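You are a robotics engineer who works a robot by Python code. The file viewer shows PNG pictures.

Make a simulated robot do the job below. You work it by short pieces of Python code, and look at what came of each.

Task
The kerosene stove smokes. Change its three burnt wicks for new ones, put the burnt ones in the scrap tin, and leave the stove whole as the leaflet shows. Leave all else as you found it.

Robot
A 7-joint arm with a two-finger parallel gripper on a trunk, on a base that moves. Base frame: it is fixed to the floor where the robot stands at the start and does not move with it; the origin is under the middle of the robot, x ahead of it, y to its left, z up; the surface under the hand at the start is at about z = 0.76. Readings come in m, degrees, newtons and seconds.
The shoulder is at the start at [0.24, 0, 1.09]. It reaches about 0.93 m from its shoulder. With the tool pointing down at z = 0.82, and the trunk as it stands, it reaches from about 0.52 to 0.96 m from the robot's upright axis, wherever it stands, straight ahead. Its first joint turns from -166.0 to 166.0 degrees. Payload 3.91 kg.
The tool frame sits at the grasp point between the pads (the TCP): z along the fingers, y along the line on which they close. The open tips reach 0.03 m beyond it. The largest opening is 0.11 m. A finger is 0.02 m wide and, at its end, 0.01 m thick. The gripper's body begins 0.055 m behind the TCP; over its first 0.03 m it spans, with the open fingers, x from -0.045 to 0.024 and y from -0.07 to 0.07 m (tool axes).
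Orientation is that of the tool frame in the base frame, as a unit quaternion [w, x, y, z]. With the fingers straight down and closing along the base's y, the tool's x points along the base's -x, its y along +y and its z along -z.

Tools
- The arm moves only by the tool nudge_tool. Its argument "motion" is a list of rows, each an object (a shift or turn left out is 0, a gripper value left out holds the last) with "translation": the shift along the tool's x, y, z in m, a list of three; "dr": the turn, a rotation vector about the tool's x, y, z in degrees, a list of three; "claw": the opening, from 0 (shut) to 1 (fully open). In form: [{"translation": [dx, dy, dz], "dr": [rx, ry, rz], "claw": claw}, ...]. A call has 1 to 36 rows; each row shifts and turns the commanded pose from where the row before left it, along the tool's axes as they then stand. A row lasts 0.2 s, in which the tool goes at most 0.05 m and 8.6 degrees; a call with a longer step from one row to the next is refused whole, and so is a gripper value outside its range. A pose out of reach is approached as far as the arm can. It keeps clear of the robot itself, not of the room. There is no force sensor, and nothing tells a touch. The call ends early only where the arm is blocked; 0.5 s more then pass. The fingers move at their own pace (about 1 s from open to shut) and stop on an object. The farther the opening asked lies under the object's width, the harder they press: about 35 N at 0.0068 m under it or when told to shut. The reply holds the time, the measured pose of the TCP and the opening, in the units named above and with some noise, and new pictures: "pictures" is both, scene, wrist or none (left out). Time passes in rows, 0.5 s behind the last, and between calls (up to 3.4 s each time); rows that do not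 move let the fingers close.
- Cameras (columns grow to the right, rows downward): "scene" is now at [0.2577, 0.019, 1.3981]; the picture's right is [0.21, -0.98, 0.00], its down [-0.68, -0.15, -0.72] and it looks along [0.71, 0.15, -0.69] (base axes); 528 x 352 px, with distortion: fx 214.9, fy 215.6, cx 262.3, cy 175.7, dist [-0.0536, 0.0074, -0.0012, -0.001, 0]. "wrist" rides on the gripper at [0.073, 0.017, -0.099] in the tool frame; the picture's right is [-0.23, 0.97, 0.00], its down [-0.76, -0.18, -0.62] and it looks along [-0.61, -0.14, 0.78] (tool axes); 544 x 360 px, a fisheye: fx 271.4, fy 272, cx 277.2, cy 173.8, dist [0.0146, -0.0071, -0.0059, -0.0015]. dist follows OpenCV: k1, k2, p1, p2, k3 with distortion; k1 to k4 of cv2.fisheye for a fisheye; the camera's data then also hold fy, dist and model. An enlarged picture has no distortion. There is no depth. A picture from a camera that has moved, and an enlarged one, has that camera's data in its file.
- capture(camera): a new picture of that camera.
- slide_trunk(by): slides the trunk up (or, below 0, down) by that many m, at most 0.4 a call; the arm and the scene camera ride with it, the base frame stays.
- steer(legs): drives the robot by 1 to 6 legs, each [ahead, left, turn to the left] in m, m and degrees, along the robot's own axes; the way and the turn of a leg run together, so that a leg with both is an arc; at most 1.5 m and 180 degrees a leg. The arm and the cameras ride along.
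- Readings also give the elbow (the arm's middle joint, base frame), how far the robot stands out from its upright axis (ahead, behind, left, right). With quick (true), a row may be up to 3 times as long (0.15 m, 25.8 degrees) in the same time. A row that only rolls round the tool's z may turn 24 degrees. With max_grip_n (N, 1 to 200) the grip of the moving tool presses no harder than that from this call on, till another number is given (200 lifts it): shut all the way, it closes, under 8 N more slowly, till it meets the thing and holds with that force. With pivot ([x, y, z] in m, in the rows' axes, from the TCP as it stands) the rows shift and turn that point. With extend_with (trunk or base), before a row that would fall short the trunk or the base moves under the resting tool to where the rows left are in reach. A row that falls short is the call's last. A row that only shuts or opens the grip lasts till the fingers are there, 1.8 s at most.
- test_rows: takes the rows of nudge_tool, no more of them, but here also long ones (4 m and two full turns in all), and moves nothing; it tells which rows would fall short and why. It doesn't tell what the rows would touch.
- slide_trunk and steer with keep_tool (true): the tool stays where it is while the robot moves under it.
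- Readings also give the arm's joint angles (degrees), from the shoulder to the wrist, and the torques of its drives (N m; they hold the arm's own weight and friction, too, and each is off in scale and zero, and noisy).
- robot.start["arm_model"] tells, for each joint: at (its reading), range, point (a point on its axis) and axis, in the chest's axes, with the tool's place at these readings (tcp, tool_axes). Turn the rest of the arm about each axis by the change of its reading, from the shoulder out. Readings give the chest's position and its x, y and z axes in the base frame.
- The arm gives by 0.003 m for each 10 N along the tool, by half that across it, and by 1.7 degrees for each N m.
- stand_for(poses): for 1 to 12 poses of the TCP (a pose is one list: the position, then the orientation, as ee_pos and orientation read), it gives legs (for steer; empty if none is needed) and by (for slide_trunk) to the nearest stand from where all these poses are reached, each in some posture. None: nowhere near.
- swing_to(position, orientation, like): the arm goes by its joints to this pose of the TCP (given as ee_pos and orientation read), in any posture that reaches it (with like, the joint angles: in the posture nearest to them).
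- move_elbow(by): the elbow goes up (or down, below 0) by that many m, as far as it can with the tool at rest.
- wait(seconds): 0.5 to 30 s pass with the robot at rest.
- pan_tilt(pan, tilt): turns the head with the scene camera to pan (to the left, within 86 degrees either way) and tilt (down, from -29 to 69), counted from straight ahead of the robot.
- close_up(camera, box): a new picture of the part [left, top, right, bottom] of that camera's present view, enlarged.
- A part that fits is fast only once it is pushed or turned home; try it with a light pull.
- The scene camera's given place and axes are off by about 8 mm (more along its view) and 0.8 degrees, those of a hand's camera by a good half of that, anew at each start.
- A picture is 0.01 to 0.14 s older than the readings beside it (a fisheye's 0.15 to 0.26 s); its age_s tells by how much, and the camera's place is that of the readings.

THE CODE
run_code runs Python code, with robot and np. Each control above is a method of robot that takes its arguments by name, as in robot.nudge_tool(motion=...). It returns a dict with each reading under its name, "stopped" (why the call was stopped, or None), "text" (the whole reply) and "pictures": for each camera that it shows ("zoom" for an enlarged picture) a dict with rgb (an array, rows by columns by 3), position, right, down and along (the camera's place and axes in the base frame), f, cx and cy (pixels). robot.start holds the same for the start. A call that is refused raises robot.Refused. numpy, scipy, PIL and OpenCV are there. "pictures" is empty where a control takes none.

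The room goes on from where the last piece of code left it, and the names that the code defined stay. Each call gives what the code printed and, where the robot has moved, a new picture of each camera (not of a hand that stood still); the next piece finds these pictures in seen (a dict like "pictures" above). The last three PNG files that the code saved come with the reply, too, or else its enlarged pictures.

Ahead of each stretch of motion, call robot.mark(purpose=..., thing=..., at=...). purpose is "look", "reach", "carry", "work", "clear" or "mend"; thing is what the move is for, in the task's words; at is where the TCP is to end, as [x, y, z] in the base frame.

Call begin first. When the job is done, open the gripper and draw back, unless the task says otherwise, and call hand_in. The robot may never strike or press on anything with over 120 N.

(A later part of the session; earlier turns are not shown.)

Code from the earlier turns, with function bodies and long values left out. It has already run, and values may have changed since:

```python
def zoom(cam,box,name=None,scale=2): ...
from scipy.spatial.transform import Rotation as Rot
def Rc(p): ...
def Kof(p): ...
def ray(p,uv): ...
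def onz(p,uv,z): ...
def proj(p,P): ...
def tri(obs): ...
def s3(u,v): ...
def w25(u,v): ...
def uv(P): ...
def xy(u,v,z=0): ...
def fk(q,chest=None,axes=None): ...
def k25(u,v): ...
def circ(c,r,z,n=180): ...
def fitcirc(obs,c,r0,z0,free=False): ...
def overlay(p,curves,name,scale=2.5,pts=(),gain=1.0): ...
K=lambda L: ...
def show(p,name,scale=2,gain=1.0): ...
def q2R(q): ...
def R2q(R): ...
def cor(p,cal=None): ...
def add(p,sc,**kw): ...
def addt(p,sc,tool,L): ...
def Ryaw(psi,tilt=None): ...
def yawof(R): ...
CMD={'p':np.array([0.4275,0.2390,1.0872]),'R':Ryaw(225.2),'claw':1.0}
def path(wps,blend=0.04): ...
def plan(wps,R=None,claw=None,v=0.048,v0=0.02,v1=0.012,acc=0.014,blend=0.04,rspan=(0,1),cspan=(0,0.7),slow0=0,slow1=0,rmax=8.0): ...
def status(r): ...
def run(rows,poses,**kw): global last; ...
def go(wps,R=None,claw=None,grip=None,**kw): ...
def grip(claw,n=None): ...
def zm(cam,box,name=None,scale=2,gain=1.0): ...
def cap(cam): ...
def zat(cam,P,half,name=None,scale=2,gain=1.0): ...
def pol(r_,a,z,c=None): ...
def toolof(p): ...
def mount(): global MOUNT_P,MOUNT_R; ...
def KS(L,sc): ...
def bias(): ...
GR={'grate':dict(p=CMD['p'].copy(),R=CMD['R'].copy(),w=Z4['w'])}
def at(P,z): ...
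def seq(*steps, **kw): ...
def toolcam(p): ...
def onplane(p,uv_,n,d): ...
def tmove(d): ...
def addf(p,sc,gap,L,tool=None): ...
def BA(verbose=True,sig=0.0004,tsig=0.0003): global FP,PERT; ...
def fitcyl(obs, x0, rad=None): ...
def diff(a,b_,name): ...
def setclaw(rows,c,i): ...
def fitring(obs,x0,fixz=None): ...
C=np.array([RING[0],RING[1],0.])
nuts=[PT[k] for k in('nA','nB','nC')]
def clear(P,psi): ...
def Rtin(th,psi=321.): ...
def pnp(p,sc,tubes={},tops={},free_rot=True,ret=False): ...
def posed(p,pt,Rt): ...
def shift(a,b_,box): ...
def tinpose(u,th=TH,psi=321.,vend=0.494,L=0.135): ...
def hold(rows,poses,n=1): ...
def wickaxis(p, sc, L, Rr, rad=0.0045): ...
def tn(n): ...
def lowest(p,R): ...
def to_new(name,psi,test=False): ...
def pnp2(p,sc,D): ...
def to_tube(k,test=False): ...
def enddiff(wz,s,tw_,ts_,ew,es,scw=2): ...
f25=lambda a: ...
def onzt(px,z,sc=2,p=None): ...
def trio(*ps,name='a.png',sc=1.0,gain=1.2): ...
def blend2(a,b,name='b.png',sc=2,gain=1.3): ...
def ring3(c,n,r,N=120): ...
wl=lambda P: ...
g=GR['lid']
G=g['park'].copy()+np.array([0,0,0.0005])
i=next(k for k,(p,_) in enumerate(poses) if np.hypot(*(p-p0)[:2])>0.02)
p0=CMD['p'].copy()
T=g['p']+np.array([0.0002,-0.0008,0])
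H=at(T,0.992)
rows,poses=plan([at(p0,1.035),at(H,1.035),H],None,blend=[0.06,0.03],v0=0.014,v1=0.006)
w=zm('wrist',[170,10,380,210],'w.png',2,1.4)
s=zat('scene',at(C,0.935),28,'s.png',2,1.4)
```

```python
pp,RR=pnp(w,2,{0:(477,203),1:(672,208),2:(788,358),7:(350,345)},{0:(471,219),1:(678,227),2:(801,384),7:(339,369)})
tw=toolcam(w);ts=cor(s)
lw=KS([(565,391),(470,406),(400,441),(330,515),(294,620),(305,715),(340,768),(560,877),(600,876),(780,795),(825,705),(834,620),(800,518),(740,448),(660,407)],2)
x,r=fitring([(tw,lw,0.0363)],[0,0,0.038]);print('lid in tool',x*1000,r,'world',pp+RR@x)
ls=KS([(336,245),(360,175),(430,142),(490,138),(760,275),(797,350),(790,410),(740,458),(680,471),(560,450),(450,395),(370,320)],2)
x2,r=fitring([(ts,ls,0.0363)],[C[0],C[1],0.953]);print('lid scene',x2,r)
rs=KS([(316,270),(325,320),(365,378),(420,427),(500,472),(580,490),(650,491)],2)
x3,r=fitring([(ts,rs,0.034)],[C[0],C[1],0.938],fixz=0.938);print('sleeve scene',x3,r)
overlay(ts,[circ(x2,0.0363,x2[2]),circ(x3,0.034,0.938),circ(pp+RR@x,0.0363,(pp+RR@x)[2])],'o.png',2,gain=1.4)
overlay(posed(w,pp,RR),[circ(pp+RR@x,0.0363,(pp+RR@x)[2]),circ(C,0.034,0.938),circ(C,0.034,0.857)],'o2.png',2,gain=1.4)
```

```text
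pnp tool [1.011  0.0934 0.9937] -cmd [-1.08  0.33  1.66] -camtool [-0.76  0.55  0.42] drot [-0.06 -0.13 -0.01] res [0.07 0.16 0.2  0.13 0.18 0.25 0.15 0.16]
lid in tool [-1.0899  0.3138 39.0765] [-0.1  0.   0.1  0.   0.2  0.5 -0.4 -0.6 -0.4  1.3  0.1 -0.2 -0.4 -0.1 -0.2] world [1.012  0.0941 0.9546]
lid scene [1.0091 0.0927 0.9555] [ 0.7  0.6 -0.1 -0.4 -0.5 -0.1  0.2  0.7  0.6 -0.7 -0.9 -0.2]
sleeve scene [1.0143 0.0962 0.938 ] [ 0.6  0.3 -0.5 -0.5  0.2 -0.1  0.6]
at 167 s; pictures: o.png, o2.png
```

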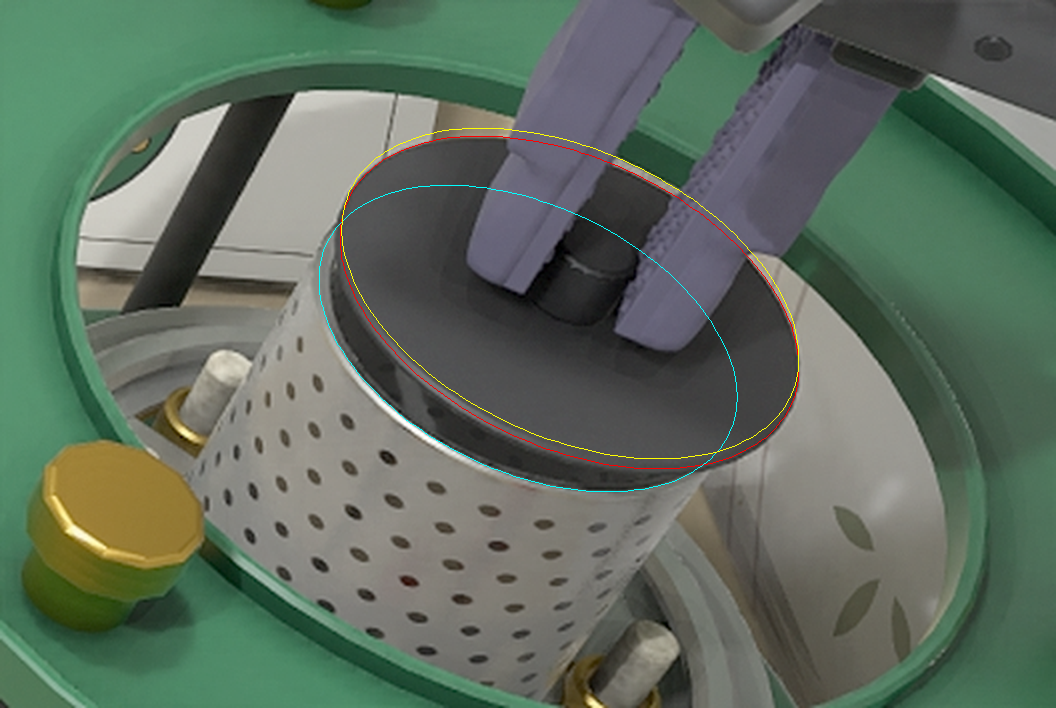

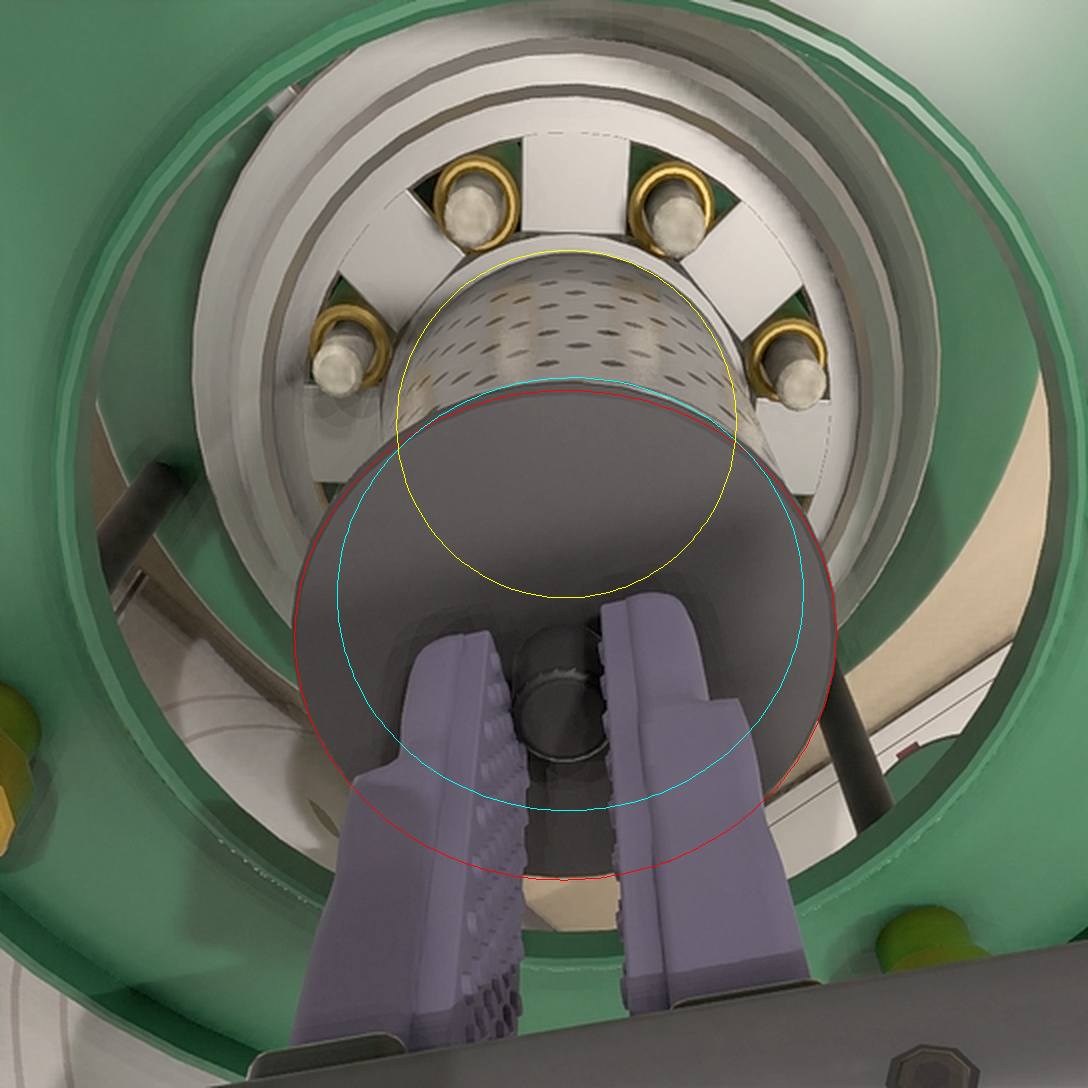

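```python
a=CMD['p']+np.array([0.0010,0.0013,-0.003]);b=at(a,0.9776)
seq(('go',[a,b],None,None,dict(v0=0.004,v=0.005,v1=0.003,acc=0.003,blend=0.001)),('hold',2))
w=zm('wrist',[170,10,380,210],'w.png',2,1.4)
s=zat('scene',at(C,0.935),28)
overlay(cor(s),[circ(C,0.0363,0.941),circ(C,0.074,0.931)],'o.png',2,gain=1.4)
overlay(cor(g['s']),[circ(C,0.0363,0.941),circ(C,0.074,0.931)],'o2.png',2,gain=1.4)
```

```text
t 167.8 pos [1.0127 0.0964 0.9791] err mm [-0.4  2.   1.5] rot err [-0.09 -0.14 -0.13] yaw 203.1 gap 0.013 stopped None
  q [71.7, 100.2, -97.3, 86.2, 100.6, -83.4, 35.3] tq [-1.1, 14.14, 5.69, -0.34, 0.35, -0.1, -0.03] elbow uv [0.3516 0.7397] 1.2167 chest z 1.16
at 168 s; pictures: scene, wrist, w.png, o.png, o2.png
```

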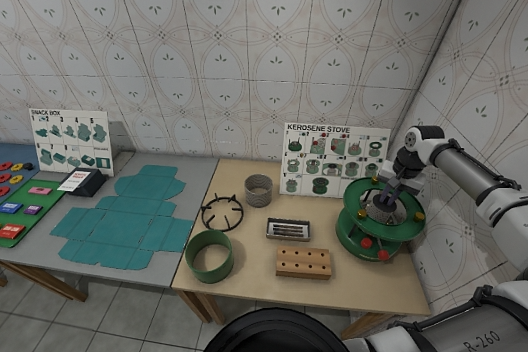

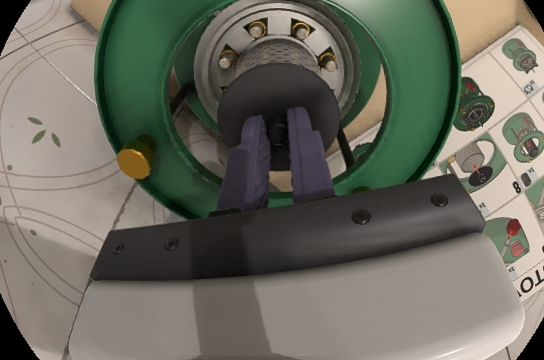

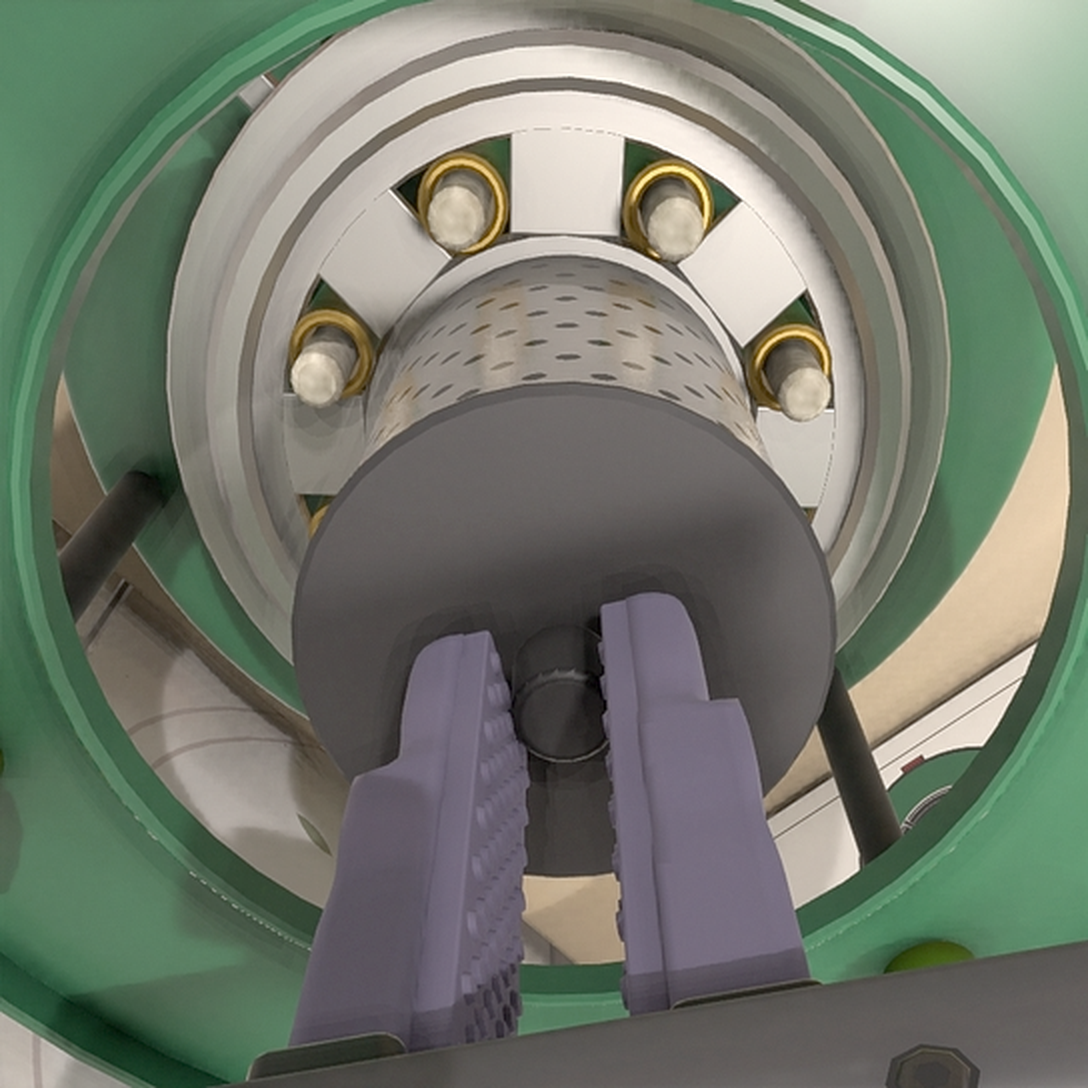

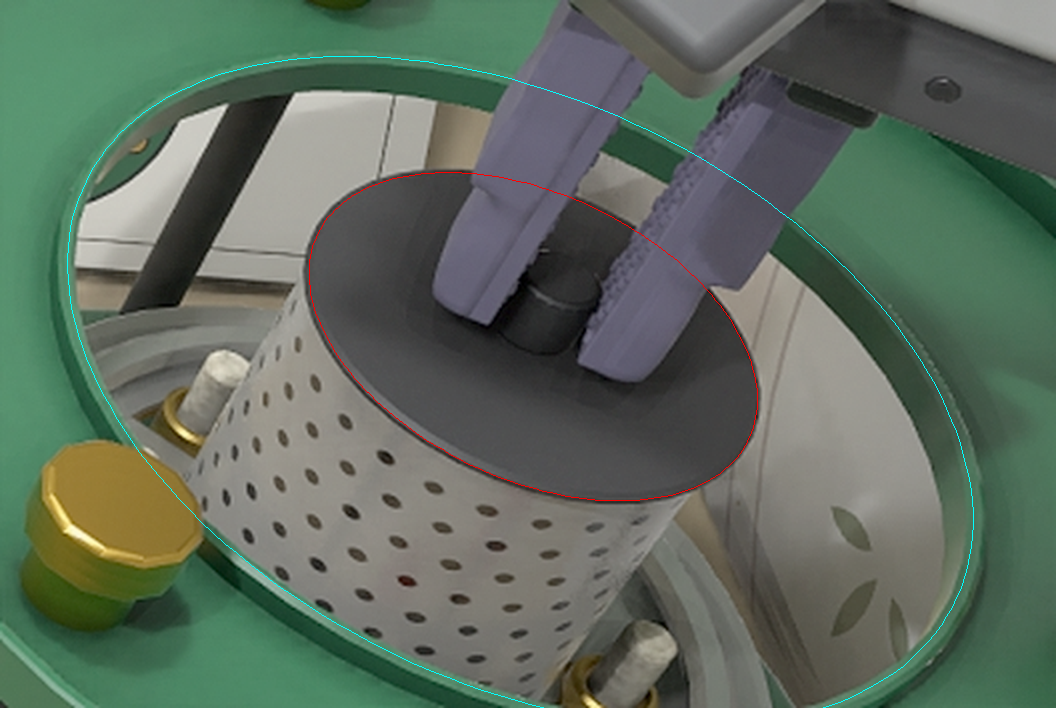

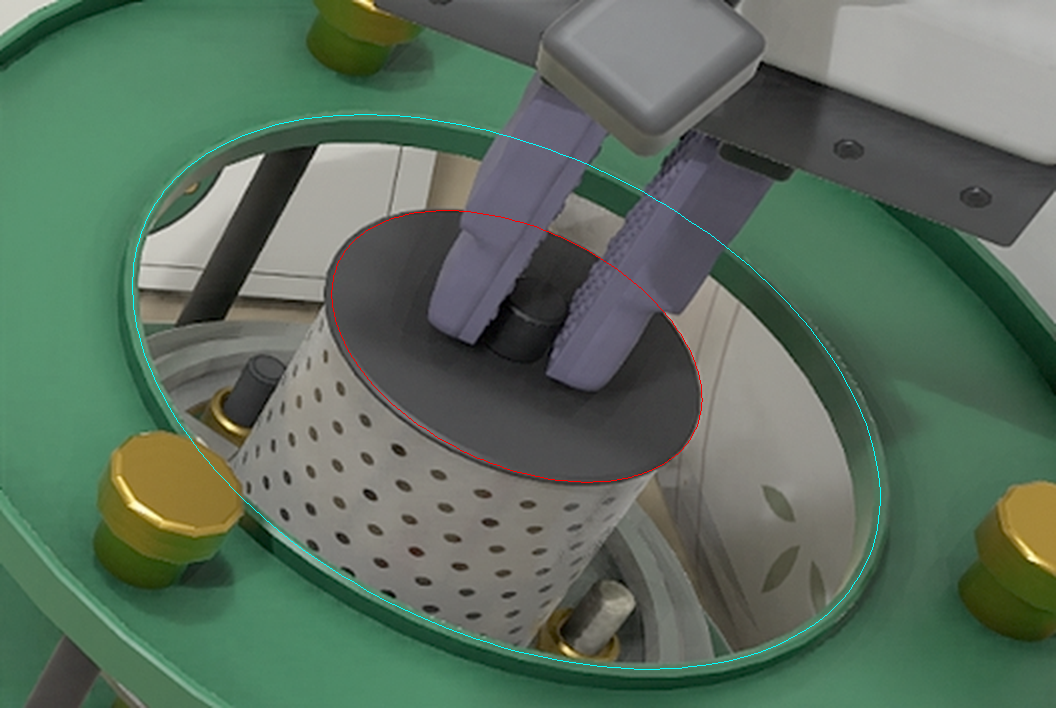

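```python
p0=CMD['p'].copy()
robot.mark(purpose='clear',thing='lid of the inner sleeve',at=[float(x) for x in at(p0,1.0)])
seq(('claw',0.020/0.11),('hold',1))
g=GR['osleeve'];G=at(g['park'],0.8628)+np.array([0,-0.0007,0])
rows,poses=plan([at(p0,1.025),at(xy(0.78,0.48),1.02),at(G,0.98),G],None,blend=[0.025,0.08,0.05],v0=0.012,v1=0.01,slow1=0.02)
for (p,R_),row in zip(poses,rows):
    q=lowest(p,R_);print(np.round(np.r_[uv(p),p[2]],3),'rC',round(np.hypot(*(p-C)[:2]),3),'umax',round(uv(q)[:,0].max(),3),round(row.get('claw',-1)*110))
print(robot.test_rows(motion=rows)['text'])
robot.mark(purpose='reach',thing='outer sleeve',at=[float(x) for x in G])
run(*hold(rows,poses,2))
w=zm('wrist',[100,20,330,230])
trio(g['w0'],g['wpark'],w);blend2(g['w0'],w)
s=zat('scene',at(C,0.92),40,'s.png',2,1.3)
```

```text
t 169.0 pos [1.0129 0.0952 0.9769] err mm [-0.2  0.8 -0.7] rot err [ 0.31  0.18 -0.02] yaw 203.2 gap 0.0202 stopped None
  q [71.8, 99.8, -97.4, 86.1, 100.7, -83.3, 35.2] tq [-0.4, 17.13, 8.15, -1.48, 0.07, -0.24, -0.11] elbow uv [0.3541 0.7365] 1.2189 chest z 1.1598
[0.711 0.728 0.997] rC 0.001 umax 0.783 -110
[0.715 0.713 1.023] rC 0.014 umax 0.787 -110
[0.727 0.67  1.024] rC 0.06 umax 0.8 -110
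[0.74  0.624 1.023] rC 0.107 umax 0.812 -110
[0.753 0.578 1.022] rC 0.155 umax 0.825 -110
[0.766 0.532 1.021] rC 0.203 umax 0.838 -110
[0.78  0.487 1.018] rC 0.25 umax 0.853 -110
[0.796 0.442 1.012] rC 0.298 umax 0.869 -110
[0.814 0.398 1.005] rC 0.344 umax 0.886 -110
[0.832 0.355 0.997] rC 0.391 umax 0.904 -110
[0.85  0.311 0.989] rC 0.438 umax 0.922 -110
[0.866 0.273 0.969] rC 0.48 umax 0.938 -110
[0.87  0.262 0.928] rC 0.492 umax 0.943 -110
[0.87  0.262 0.899] rC 0.492 umax 0.943 -110
[0.87  0.262 0.883] rC 0.492 umax 0.943 -110
[0.87  0.262 0.873] rC 0.492 umax 0.943 -110
[0.87  0.262 0.863] rC 0.492 umax 0.943 -110
every row is in reach
t 172.9 pos [0.7519 0.5129 0.8641] err mm [0.9 1.4 1.3] rot err [ 0.11  0.02 -0.13] yaw 203.1 gap 0.0202 stopped None
  q [12.4, 90.5, -105.6, 63.0, 97.8, -76.3, 71.7] tq [-0.23, 19.84, 6.94, -0.75, 0.0, -0.11, -0.04] elbow uv [0.594 0.479] 1.1509 chest z 1.1551
at 173 s; pictures: scene, wrist, a.png, b.png, s.png
```

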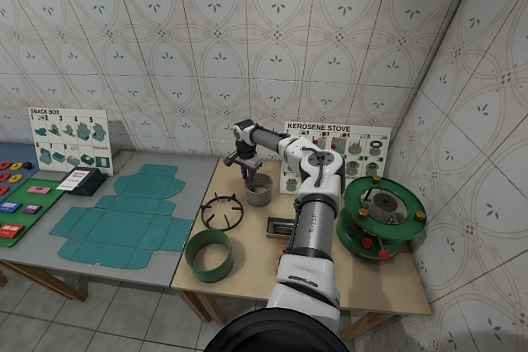

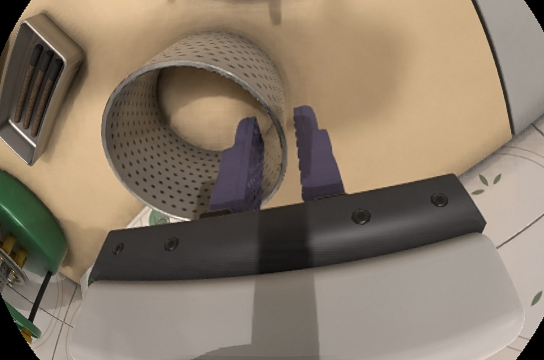

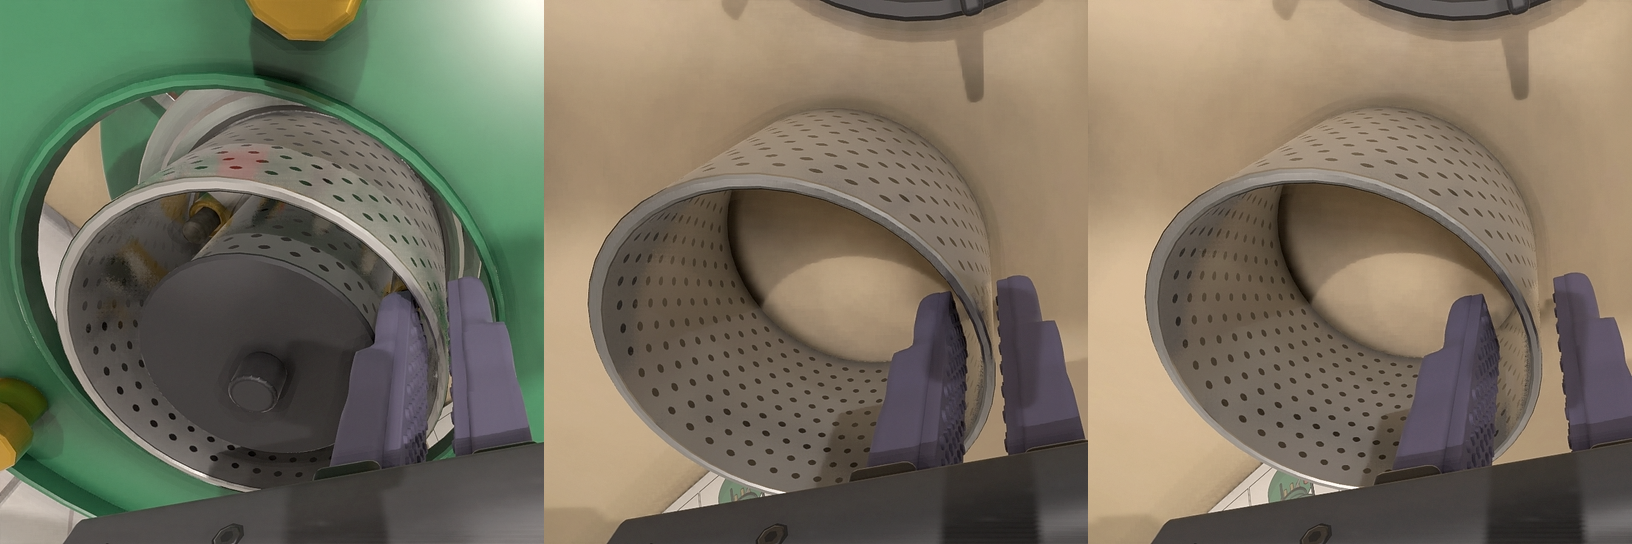

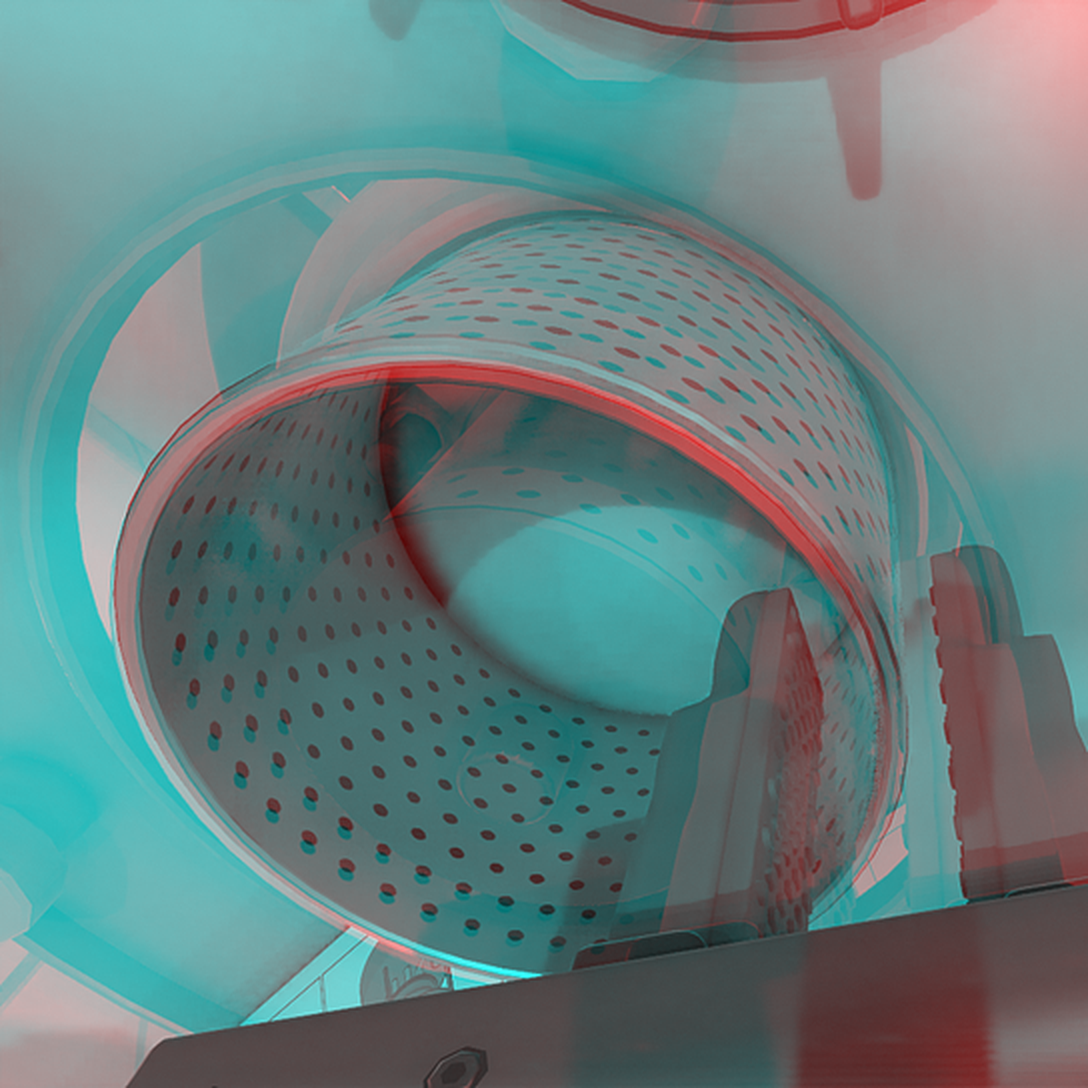

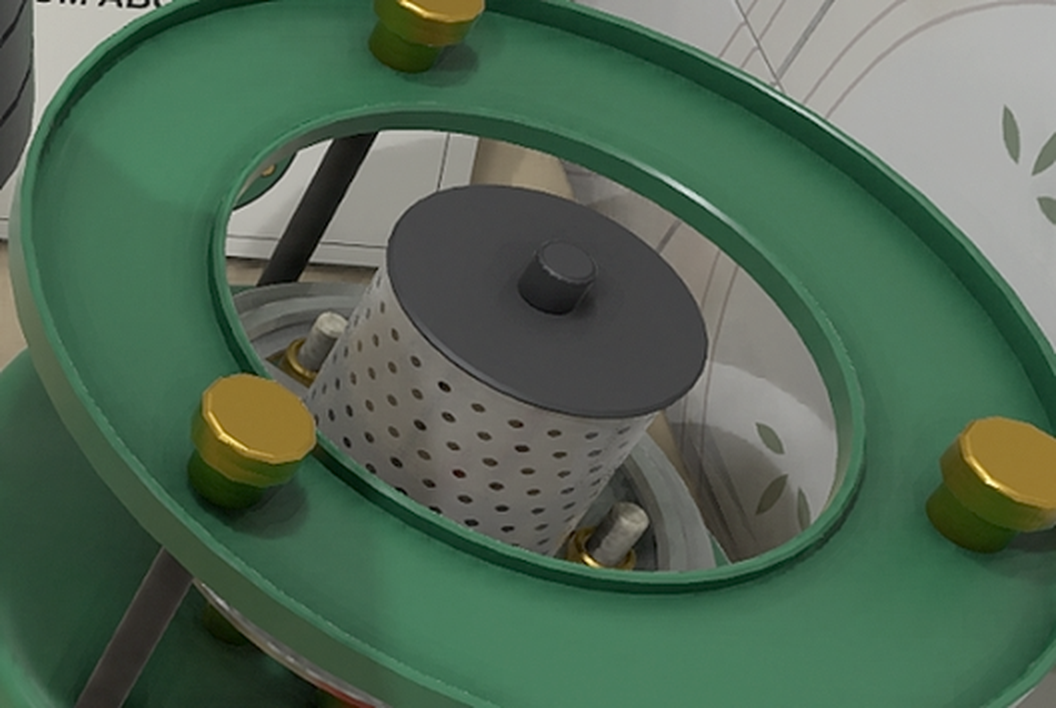

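```python
grip(0,40)
wg=zm('wrist',[100,20,330,230])
p0=CMD['p'].copy();T=g['p']+np.array([0.0,-0.0003,0]);H=at(T,0.992)
rows,poses=plan([at(p0,1.02),at(xy(0.78,0.48),1.10),at(H,1.10),H],None,blend=[0.06,0.08,0.025],v0=0.012,v1=0.008,slow1=0.02)
e=np.array([0,-0.0552,0.106])
for p,R_ in poses:
    E=p+R_@e;print(np.round(np.r_[uv(p),p[2]],3),'foot',np.round(np.r_[uv(E),E[2]],3),'rC',round(np.hypot(*(E-C)[:2]),3),'nut',round(min(np.hypot(*(E-n)[:2]) for n in nuts),3))
print(len(rows),robot.test_rows(motion=rows)['text'],g['cyl'])
trio(g['w'],wg);blend2(g['w'],wg)
```

```text
t 173.9 pos [0.7521 0.513  0.8641] err mm [1.1 1.5 1.3] rot err [ 0.11  0.02 -0.13] yaw 203.1 gap 0.0024 stopped None
  q [12.4, 90.5, -105.6, 63.0, 97.8, -76.3, 71.7] tq [-0.45, 19.06, 7.07, -0.79, 0.05, -0.16, -0.04] elbow uv [0.594 0.479] 1.1509 chest z 1.1551
[0.87  0.262 0.882] foot [0.844 0.311 0.776] rC 0.437 nut 0.381
[0.87  0.262 0.915] foot [0.844 0.311 0.809] rC 0.437 nut 0.381
[0.87  0.262 0.96 ] foot [0.844 0.311 0.854] rC 0.437 nut 0.381
[0.866 0.272 1.005] foot [0.84  0.321 0.899] rC 0.426 nut 0.369
[0.852 0.305 1.035] foot [0.826 0.354 0.929] rC 0.391 nut 0.334
[0.835 0.346 1.051] foot [0.809 0.395 0.945] rC 0.346 nut 0.29
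[0.818 0.388 1.066] foot [0.792 0.436 0.96 ] rC 0.302 nut 0.246
[0.801 0.429 1.081] foot [0.776 0.478 0.975] rC 0.257 nut 0.202
[0.786 0.473 1.092] foot [0.76  0.521 0.986] rC 0.212 nut 0.158
[0.773 0.517 1.098] foot [0.747 0.566 0.992] rC 0.165 nut 0.117
[0.762 0.563 1.1  ] foot [0.736 0.612 0.994] rC 0.118 nut 0.084
[0.751 0.609 1.1  ] foot [0.726 0.658 0.994] rC 0.07 nut 0.07
[0.741 0.656 1.1  ] foot [0.716 0.704 0.994] rC 0.023 nut 0.085
[0.736 0.68  1.07 ] foot [0.71  0.729 0.964] rC 0.002 nut 0.098
[0.736 0.68  1.037] foot [0.71  0.729 0.931] rC 0.002 nut 0.098
[0.736 0.68  1.017] foot [0.71  0.729 0.911] rC 0.002 nut 0.098
[0.736 0.68  1.008] foot [0.71  0.729 0.902] rC 0.002 nut 0.098
[0.736 0.68  1.   ] foot [0.71  0.729 0.894] rC 0.002 nut 0.098
[0.736 0.68  0.992] foot [0.71  0.729 0.886] rC 0.002 nut 0.098
19 every row is in reach [ 0.0001 -0.0544  0.019   0.0085  0.0137  0.0857]
at 174 s; pictures: scene, wrist, a.png, b.png
```

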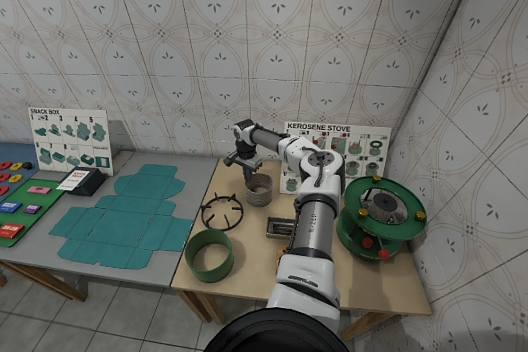

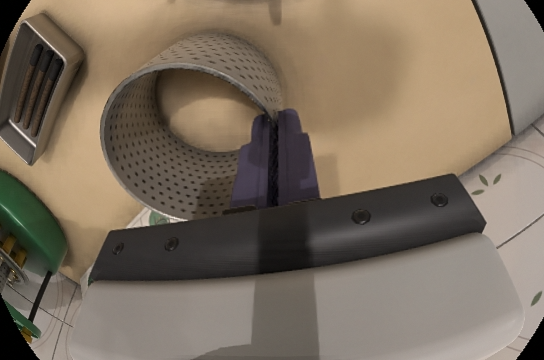

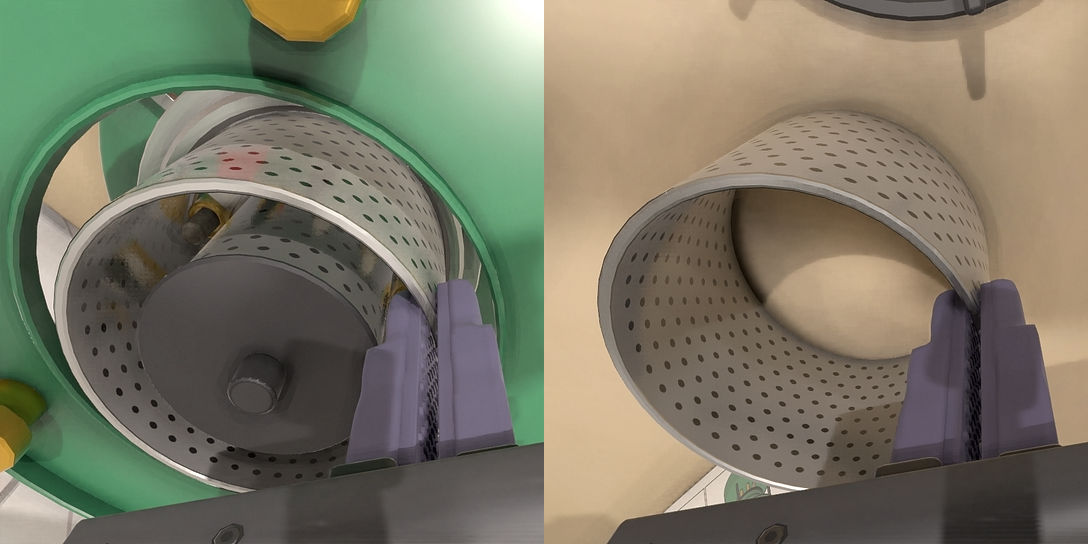

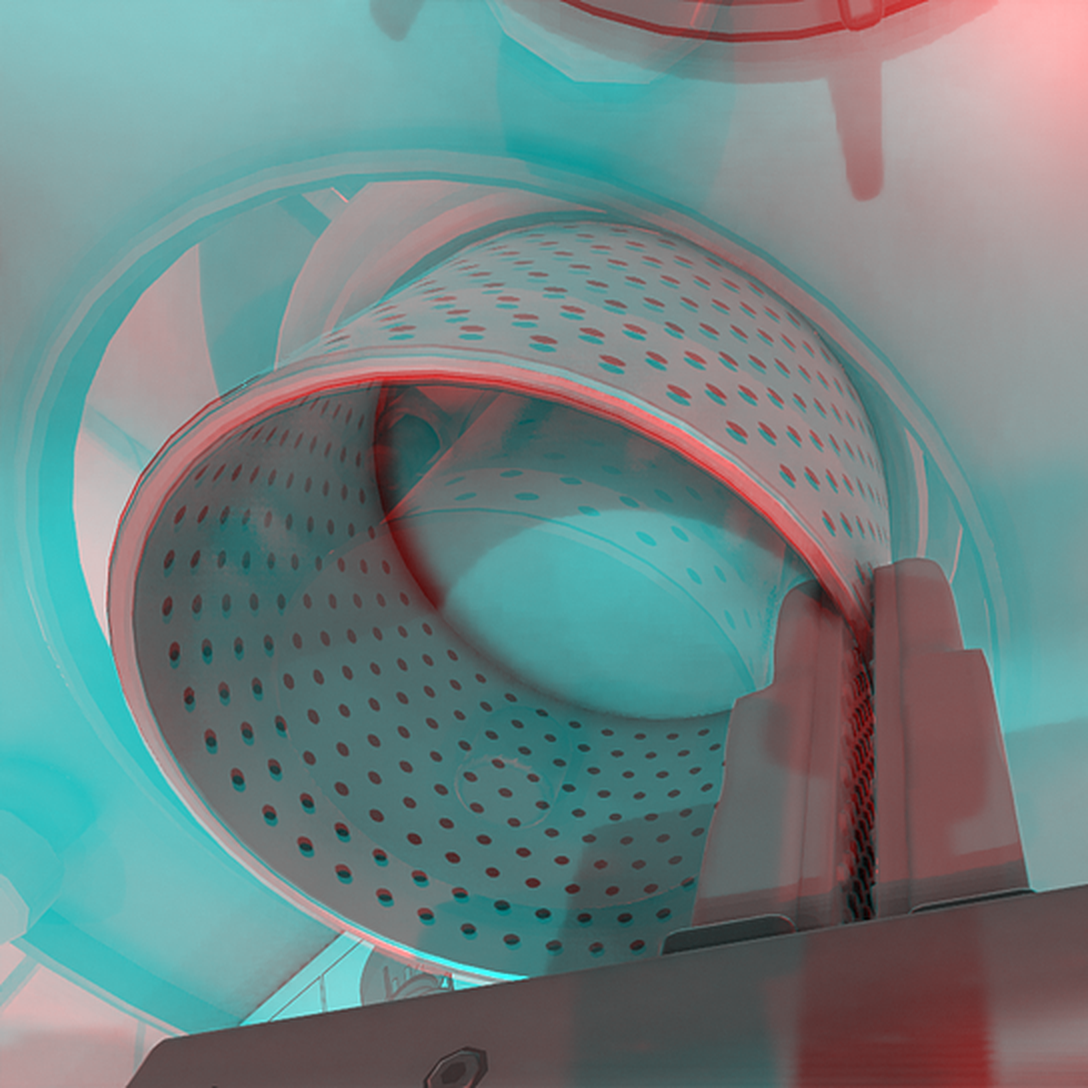

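```python
robot.mark(purpose='carry',thing='outer sleeve',at=[float(x) for x in T])
run(*hold(rows,poses,2))
w=zm('wrist',[100,20,330,230],'w.png',2,1.3)
s=zat('scene',at(C,0.93),45,'s.png',2,1.3)
W=cap('wrist')
```

```text
t 178.2 pos [0.991  0.1459 0.9911] err mm [-0.6  1.9 -0.9] rot err [ 0.22  0.05 -0.13] yaw 203.1 gap 0.0024 stopped None
  q [67.2, 99.7, -94.6, 87.2, 100.1, -85.8, 41.3] tq [-0.68, 16.89, 8.44, -1.1, -0.17, -0.21, -0.03] elbow uv [0.3797 0.7301] 1.214 chest z 1.1585
at 178 s; pictures: scene, wrist, w.png, s.png
```

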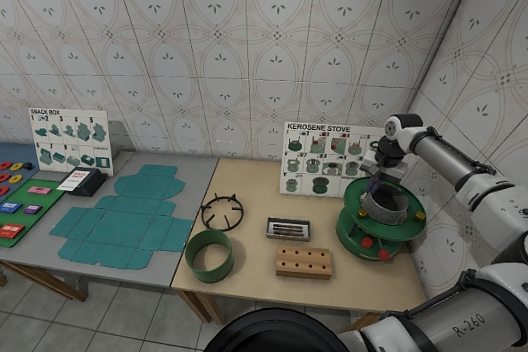

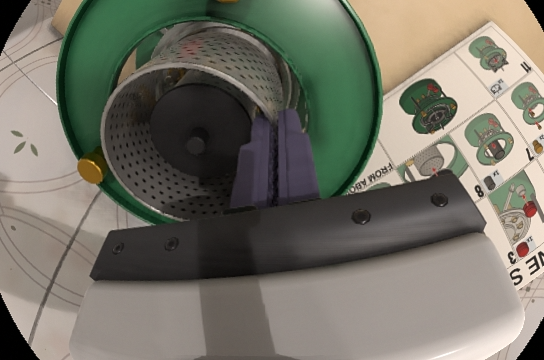

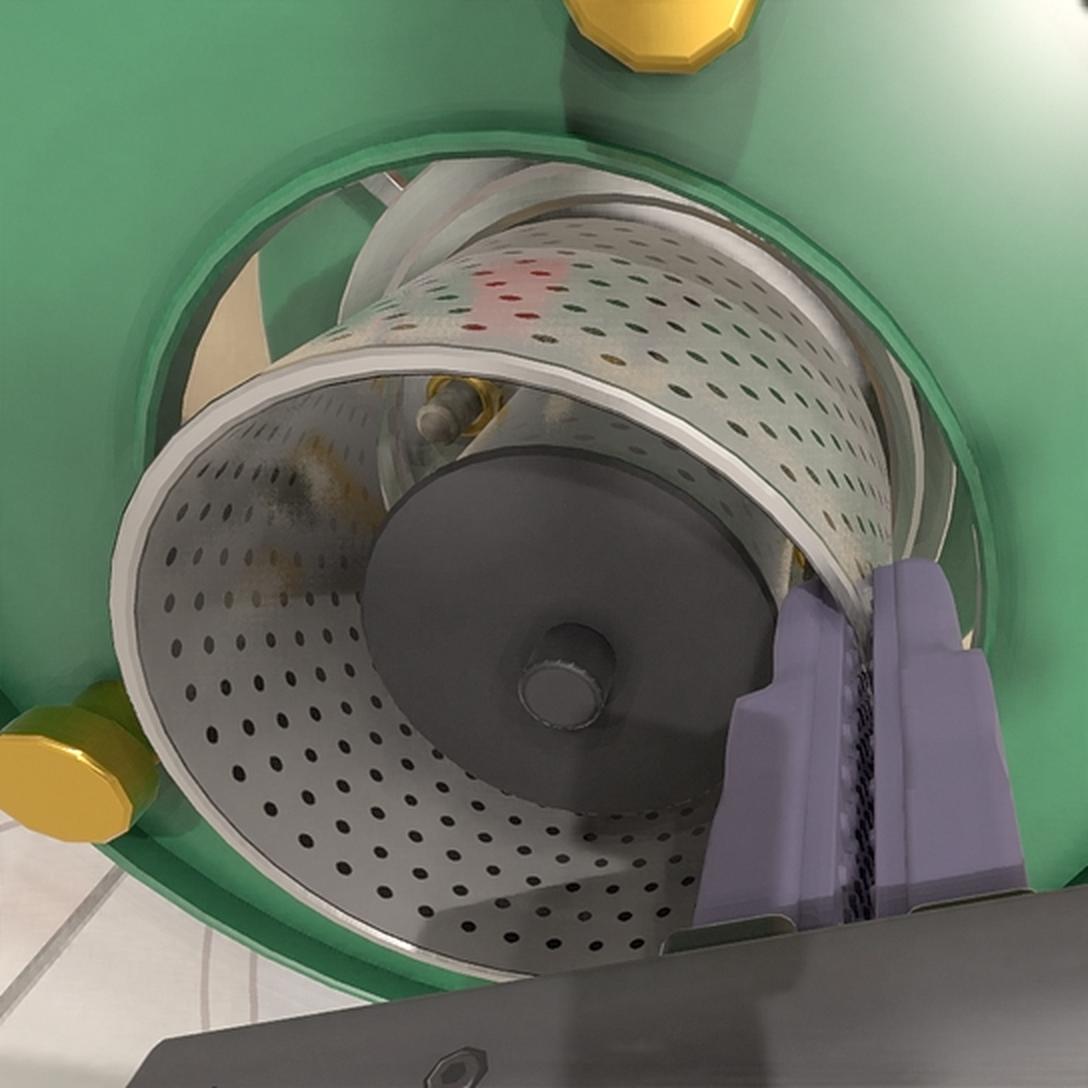

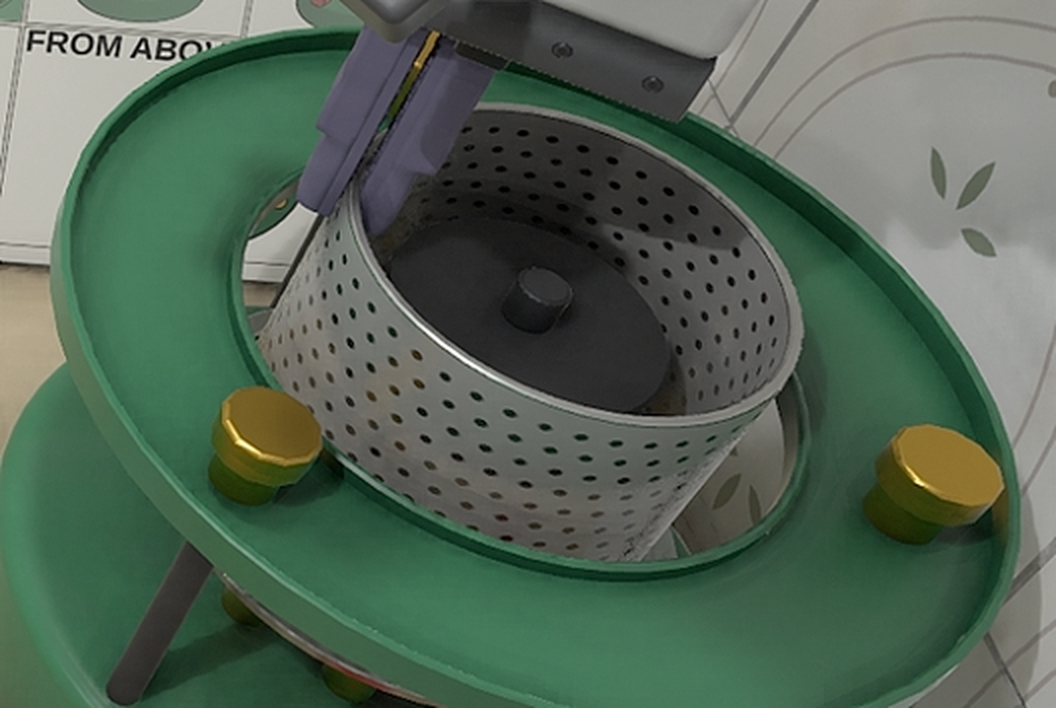

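```python
tw=toolcam(w);pt,Rt=toolof(w)
lw=KS([(362,605),(372,660),(410,725),(480,782),(560,810),(620,814),(700,795),(540,455),(440,480),(650,480),(730,545)],2)
xl,r=fitring([(tw,lw,0.0363)],[0,-0.055,0.05]);print('lid in tool',xl*1000,r)
print('knob',onzt((560,696),xl[2]-0.012)*1000, onzt((560,696),0.9925-0.953)*1000)
top=KS([(420,375),(300,389),(200,443),(147,520),(133,610),(150,710),(210,815),(300,895),(400,948),(560,391),(650,426),(750,495),(820,580)],2)
bi=KS([(383,400),(378,450),(386,510)],2);bo=KS([(600,218),(520,228),(700,240),(800,305),(860,390)],2)
x,r=fitcyl([(tw,top,0.0536,0),(tw,bi,0.0536,1),(tw,bo,0.0568,1)],[0,-0.055,0.02,0,0,0.086]);print(x*1000,r)
n=np.array([x[3],x[4],1]);n/=np.linalg.norm(n);B=x[:3]+n*x[5];print('foot',B*1000,'centre by reading',Rt.T@(at(C,0.857)-pt)*1000)
overlay(tw,[ring3(x[:3],n,0.0536),ring3(B,n,0.0536),ring3(B,n,0.0568),ring3(xl,np.array([0,0,1.]),0.0363)],'o.png',2,gain=1.3)
overlay(cor(s),[ring3(pt+Rt@x[:3],Rt@n,0.0568),ring3(pt+Rt@B,Rt@n,0.0568),circ(C,0.0363,0.941)],'o2.png',2,gain=1.3)
```

```text
lid in tool [ -3.0109 -54.9486  50.6723] [-0.1  0.   0.3  0.3 -0.1 -0.3 -0.  -0.  -0.5  0.5 -0. ]
knob [ -3.201  -54.9839  38.6723] [ -3.6494 -55.4021  39.5   ]
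[  0.6771 -54.0024  18.2266  -7.1378   2.7314  87.8431] [-0.4  0.1  0.4  0.  -0.6 -0.3  0.3  0.2 -0.1  0.1  0.3  0.1 -0.5 -0.2 -0.   0.3  0.1 -0.1  0.2  0.3 -0.3 -0.   0. ]
foot [  0.0501 -53.7625 106.0672] centre by reading [ -0.0443 -56.243  133.7941]
at 178 s; pictures: o.png, o2.png
```

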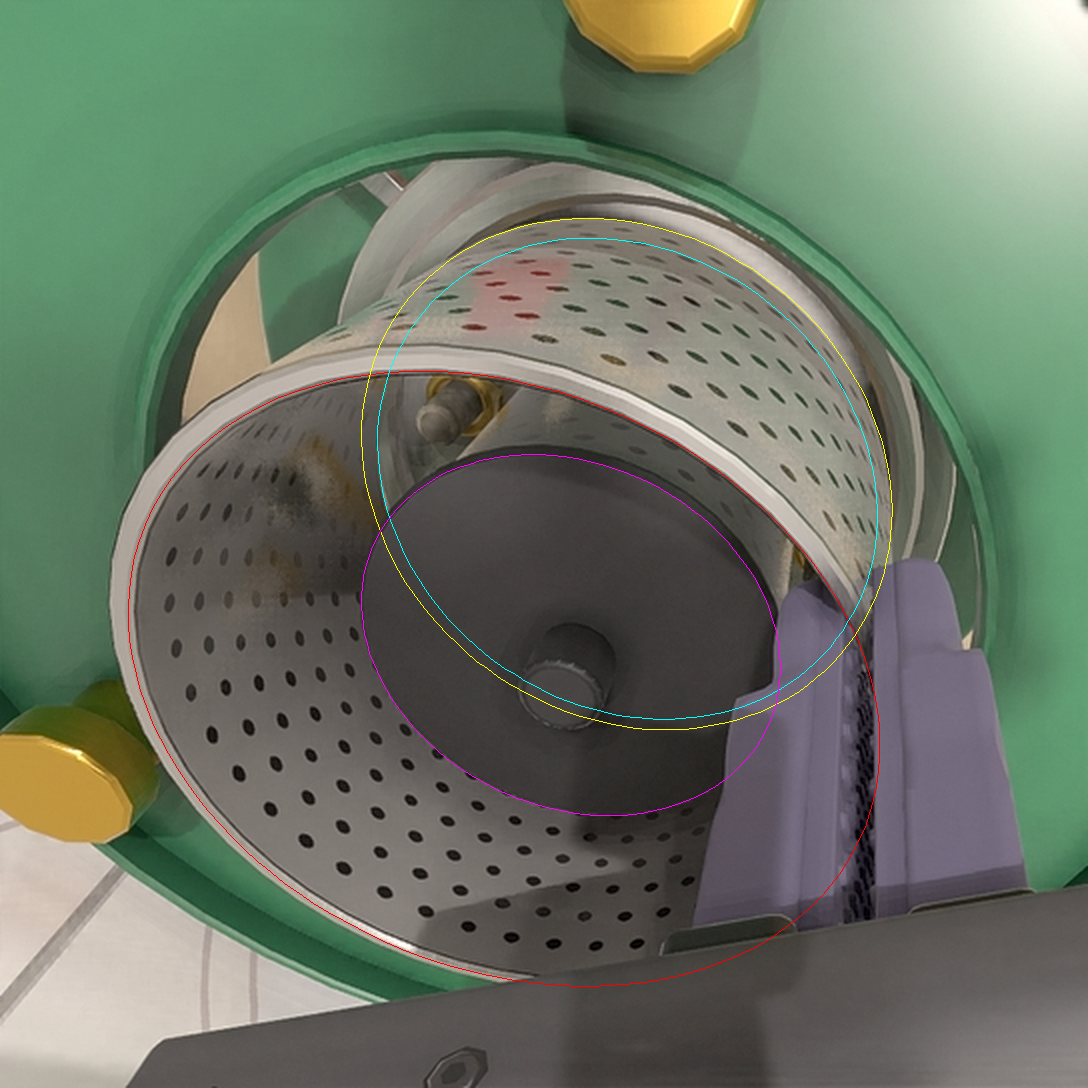

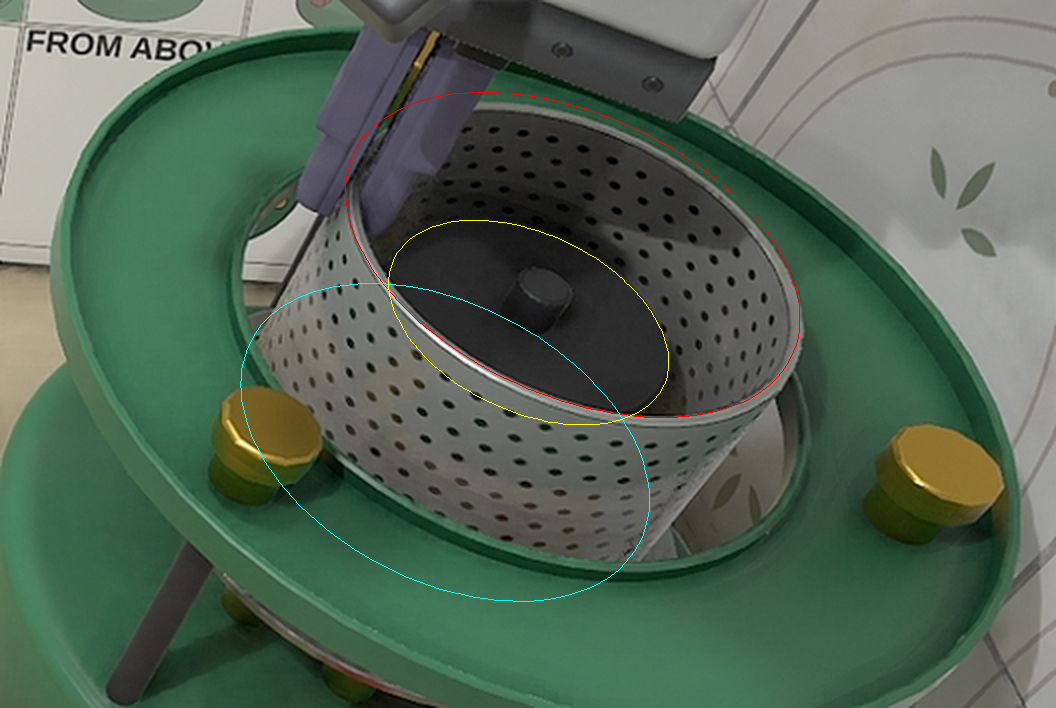

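```python
show(g['w0'],'a.png',2,1.3)
print(pt,CMD['p'],np.degrees(Rot.from_matrix(Rt@CMD['R'].T).as_rotvec()))
ts=cor(s)
ro=KS([(349,195),(356,245),(395,310),(450,357),(530,398),(610,421),(690,425),(760,409),(795,370),(803,325),(780,260),(720,187),(640,137),(570,112),(500,103)],2)
xs,r=fitring([(ts,ro,0.0568)],[C[0],C[1],0.973],fixz=0.9925-0.0192);print('sleeve rim scene',xs,r, 'rel C in tool',Rt.T@(at(xs,0)-at(C,0))*1000)
ls=KS([(390,265),(420,233),(470,220),(530,226),(600,261),(650,310),(671,360),(660,398)],2)
xl2,r=fitring([(ts,ls,0.0363)],[C[0],C[1],0.941],fixz=0.941);print('lid scene',xl2,r,Rt.T@(at(xl2,0)-at(C,0))*1000)
print('knob scene',onz(ts,KS([(545,285)],2),0.953))
```

```text
[0.991  0.1462 0.9911] [0.9916 0.144  0.992 ] [ 0.2417  0.1779 -0.1185]
sleeve rim scene [1.0083 0.0938 0.973 ] [-0.7 -0.1  1.   0.8 -0.  -0.3 -0.3  0.9  0.1 -0.3 -0.8  0.7  0.9  0.7 -0.4] rel C in tool [4.5635 0.5765 0.0084]
lid scene [1.0131 0.095  0.941 ] [ 0.6 -0.1 -0.   0.7 -0.2 -0.4  0.4  0.7] [-0.3772 -0.1706 -0.0013]
knob scene [[1.015  0.0964 0.953 ]]
at 178 s; pictures: a.png
```

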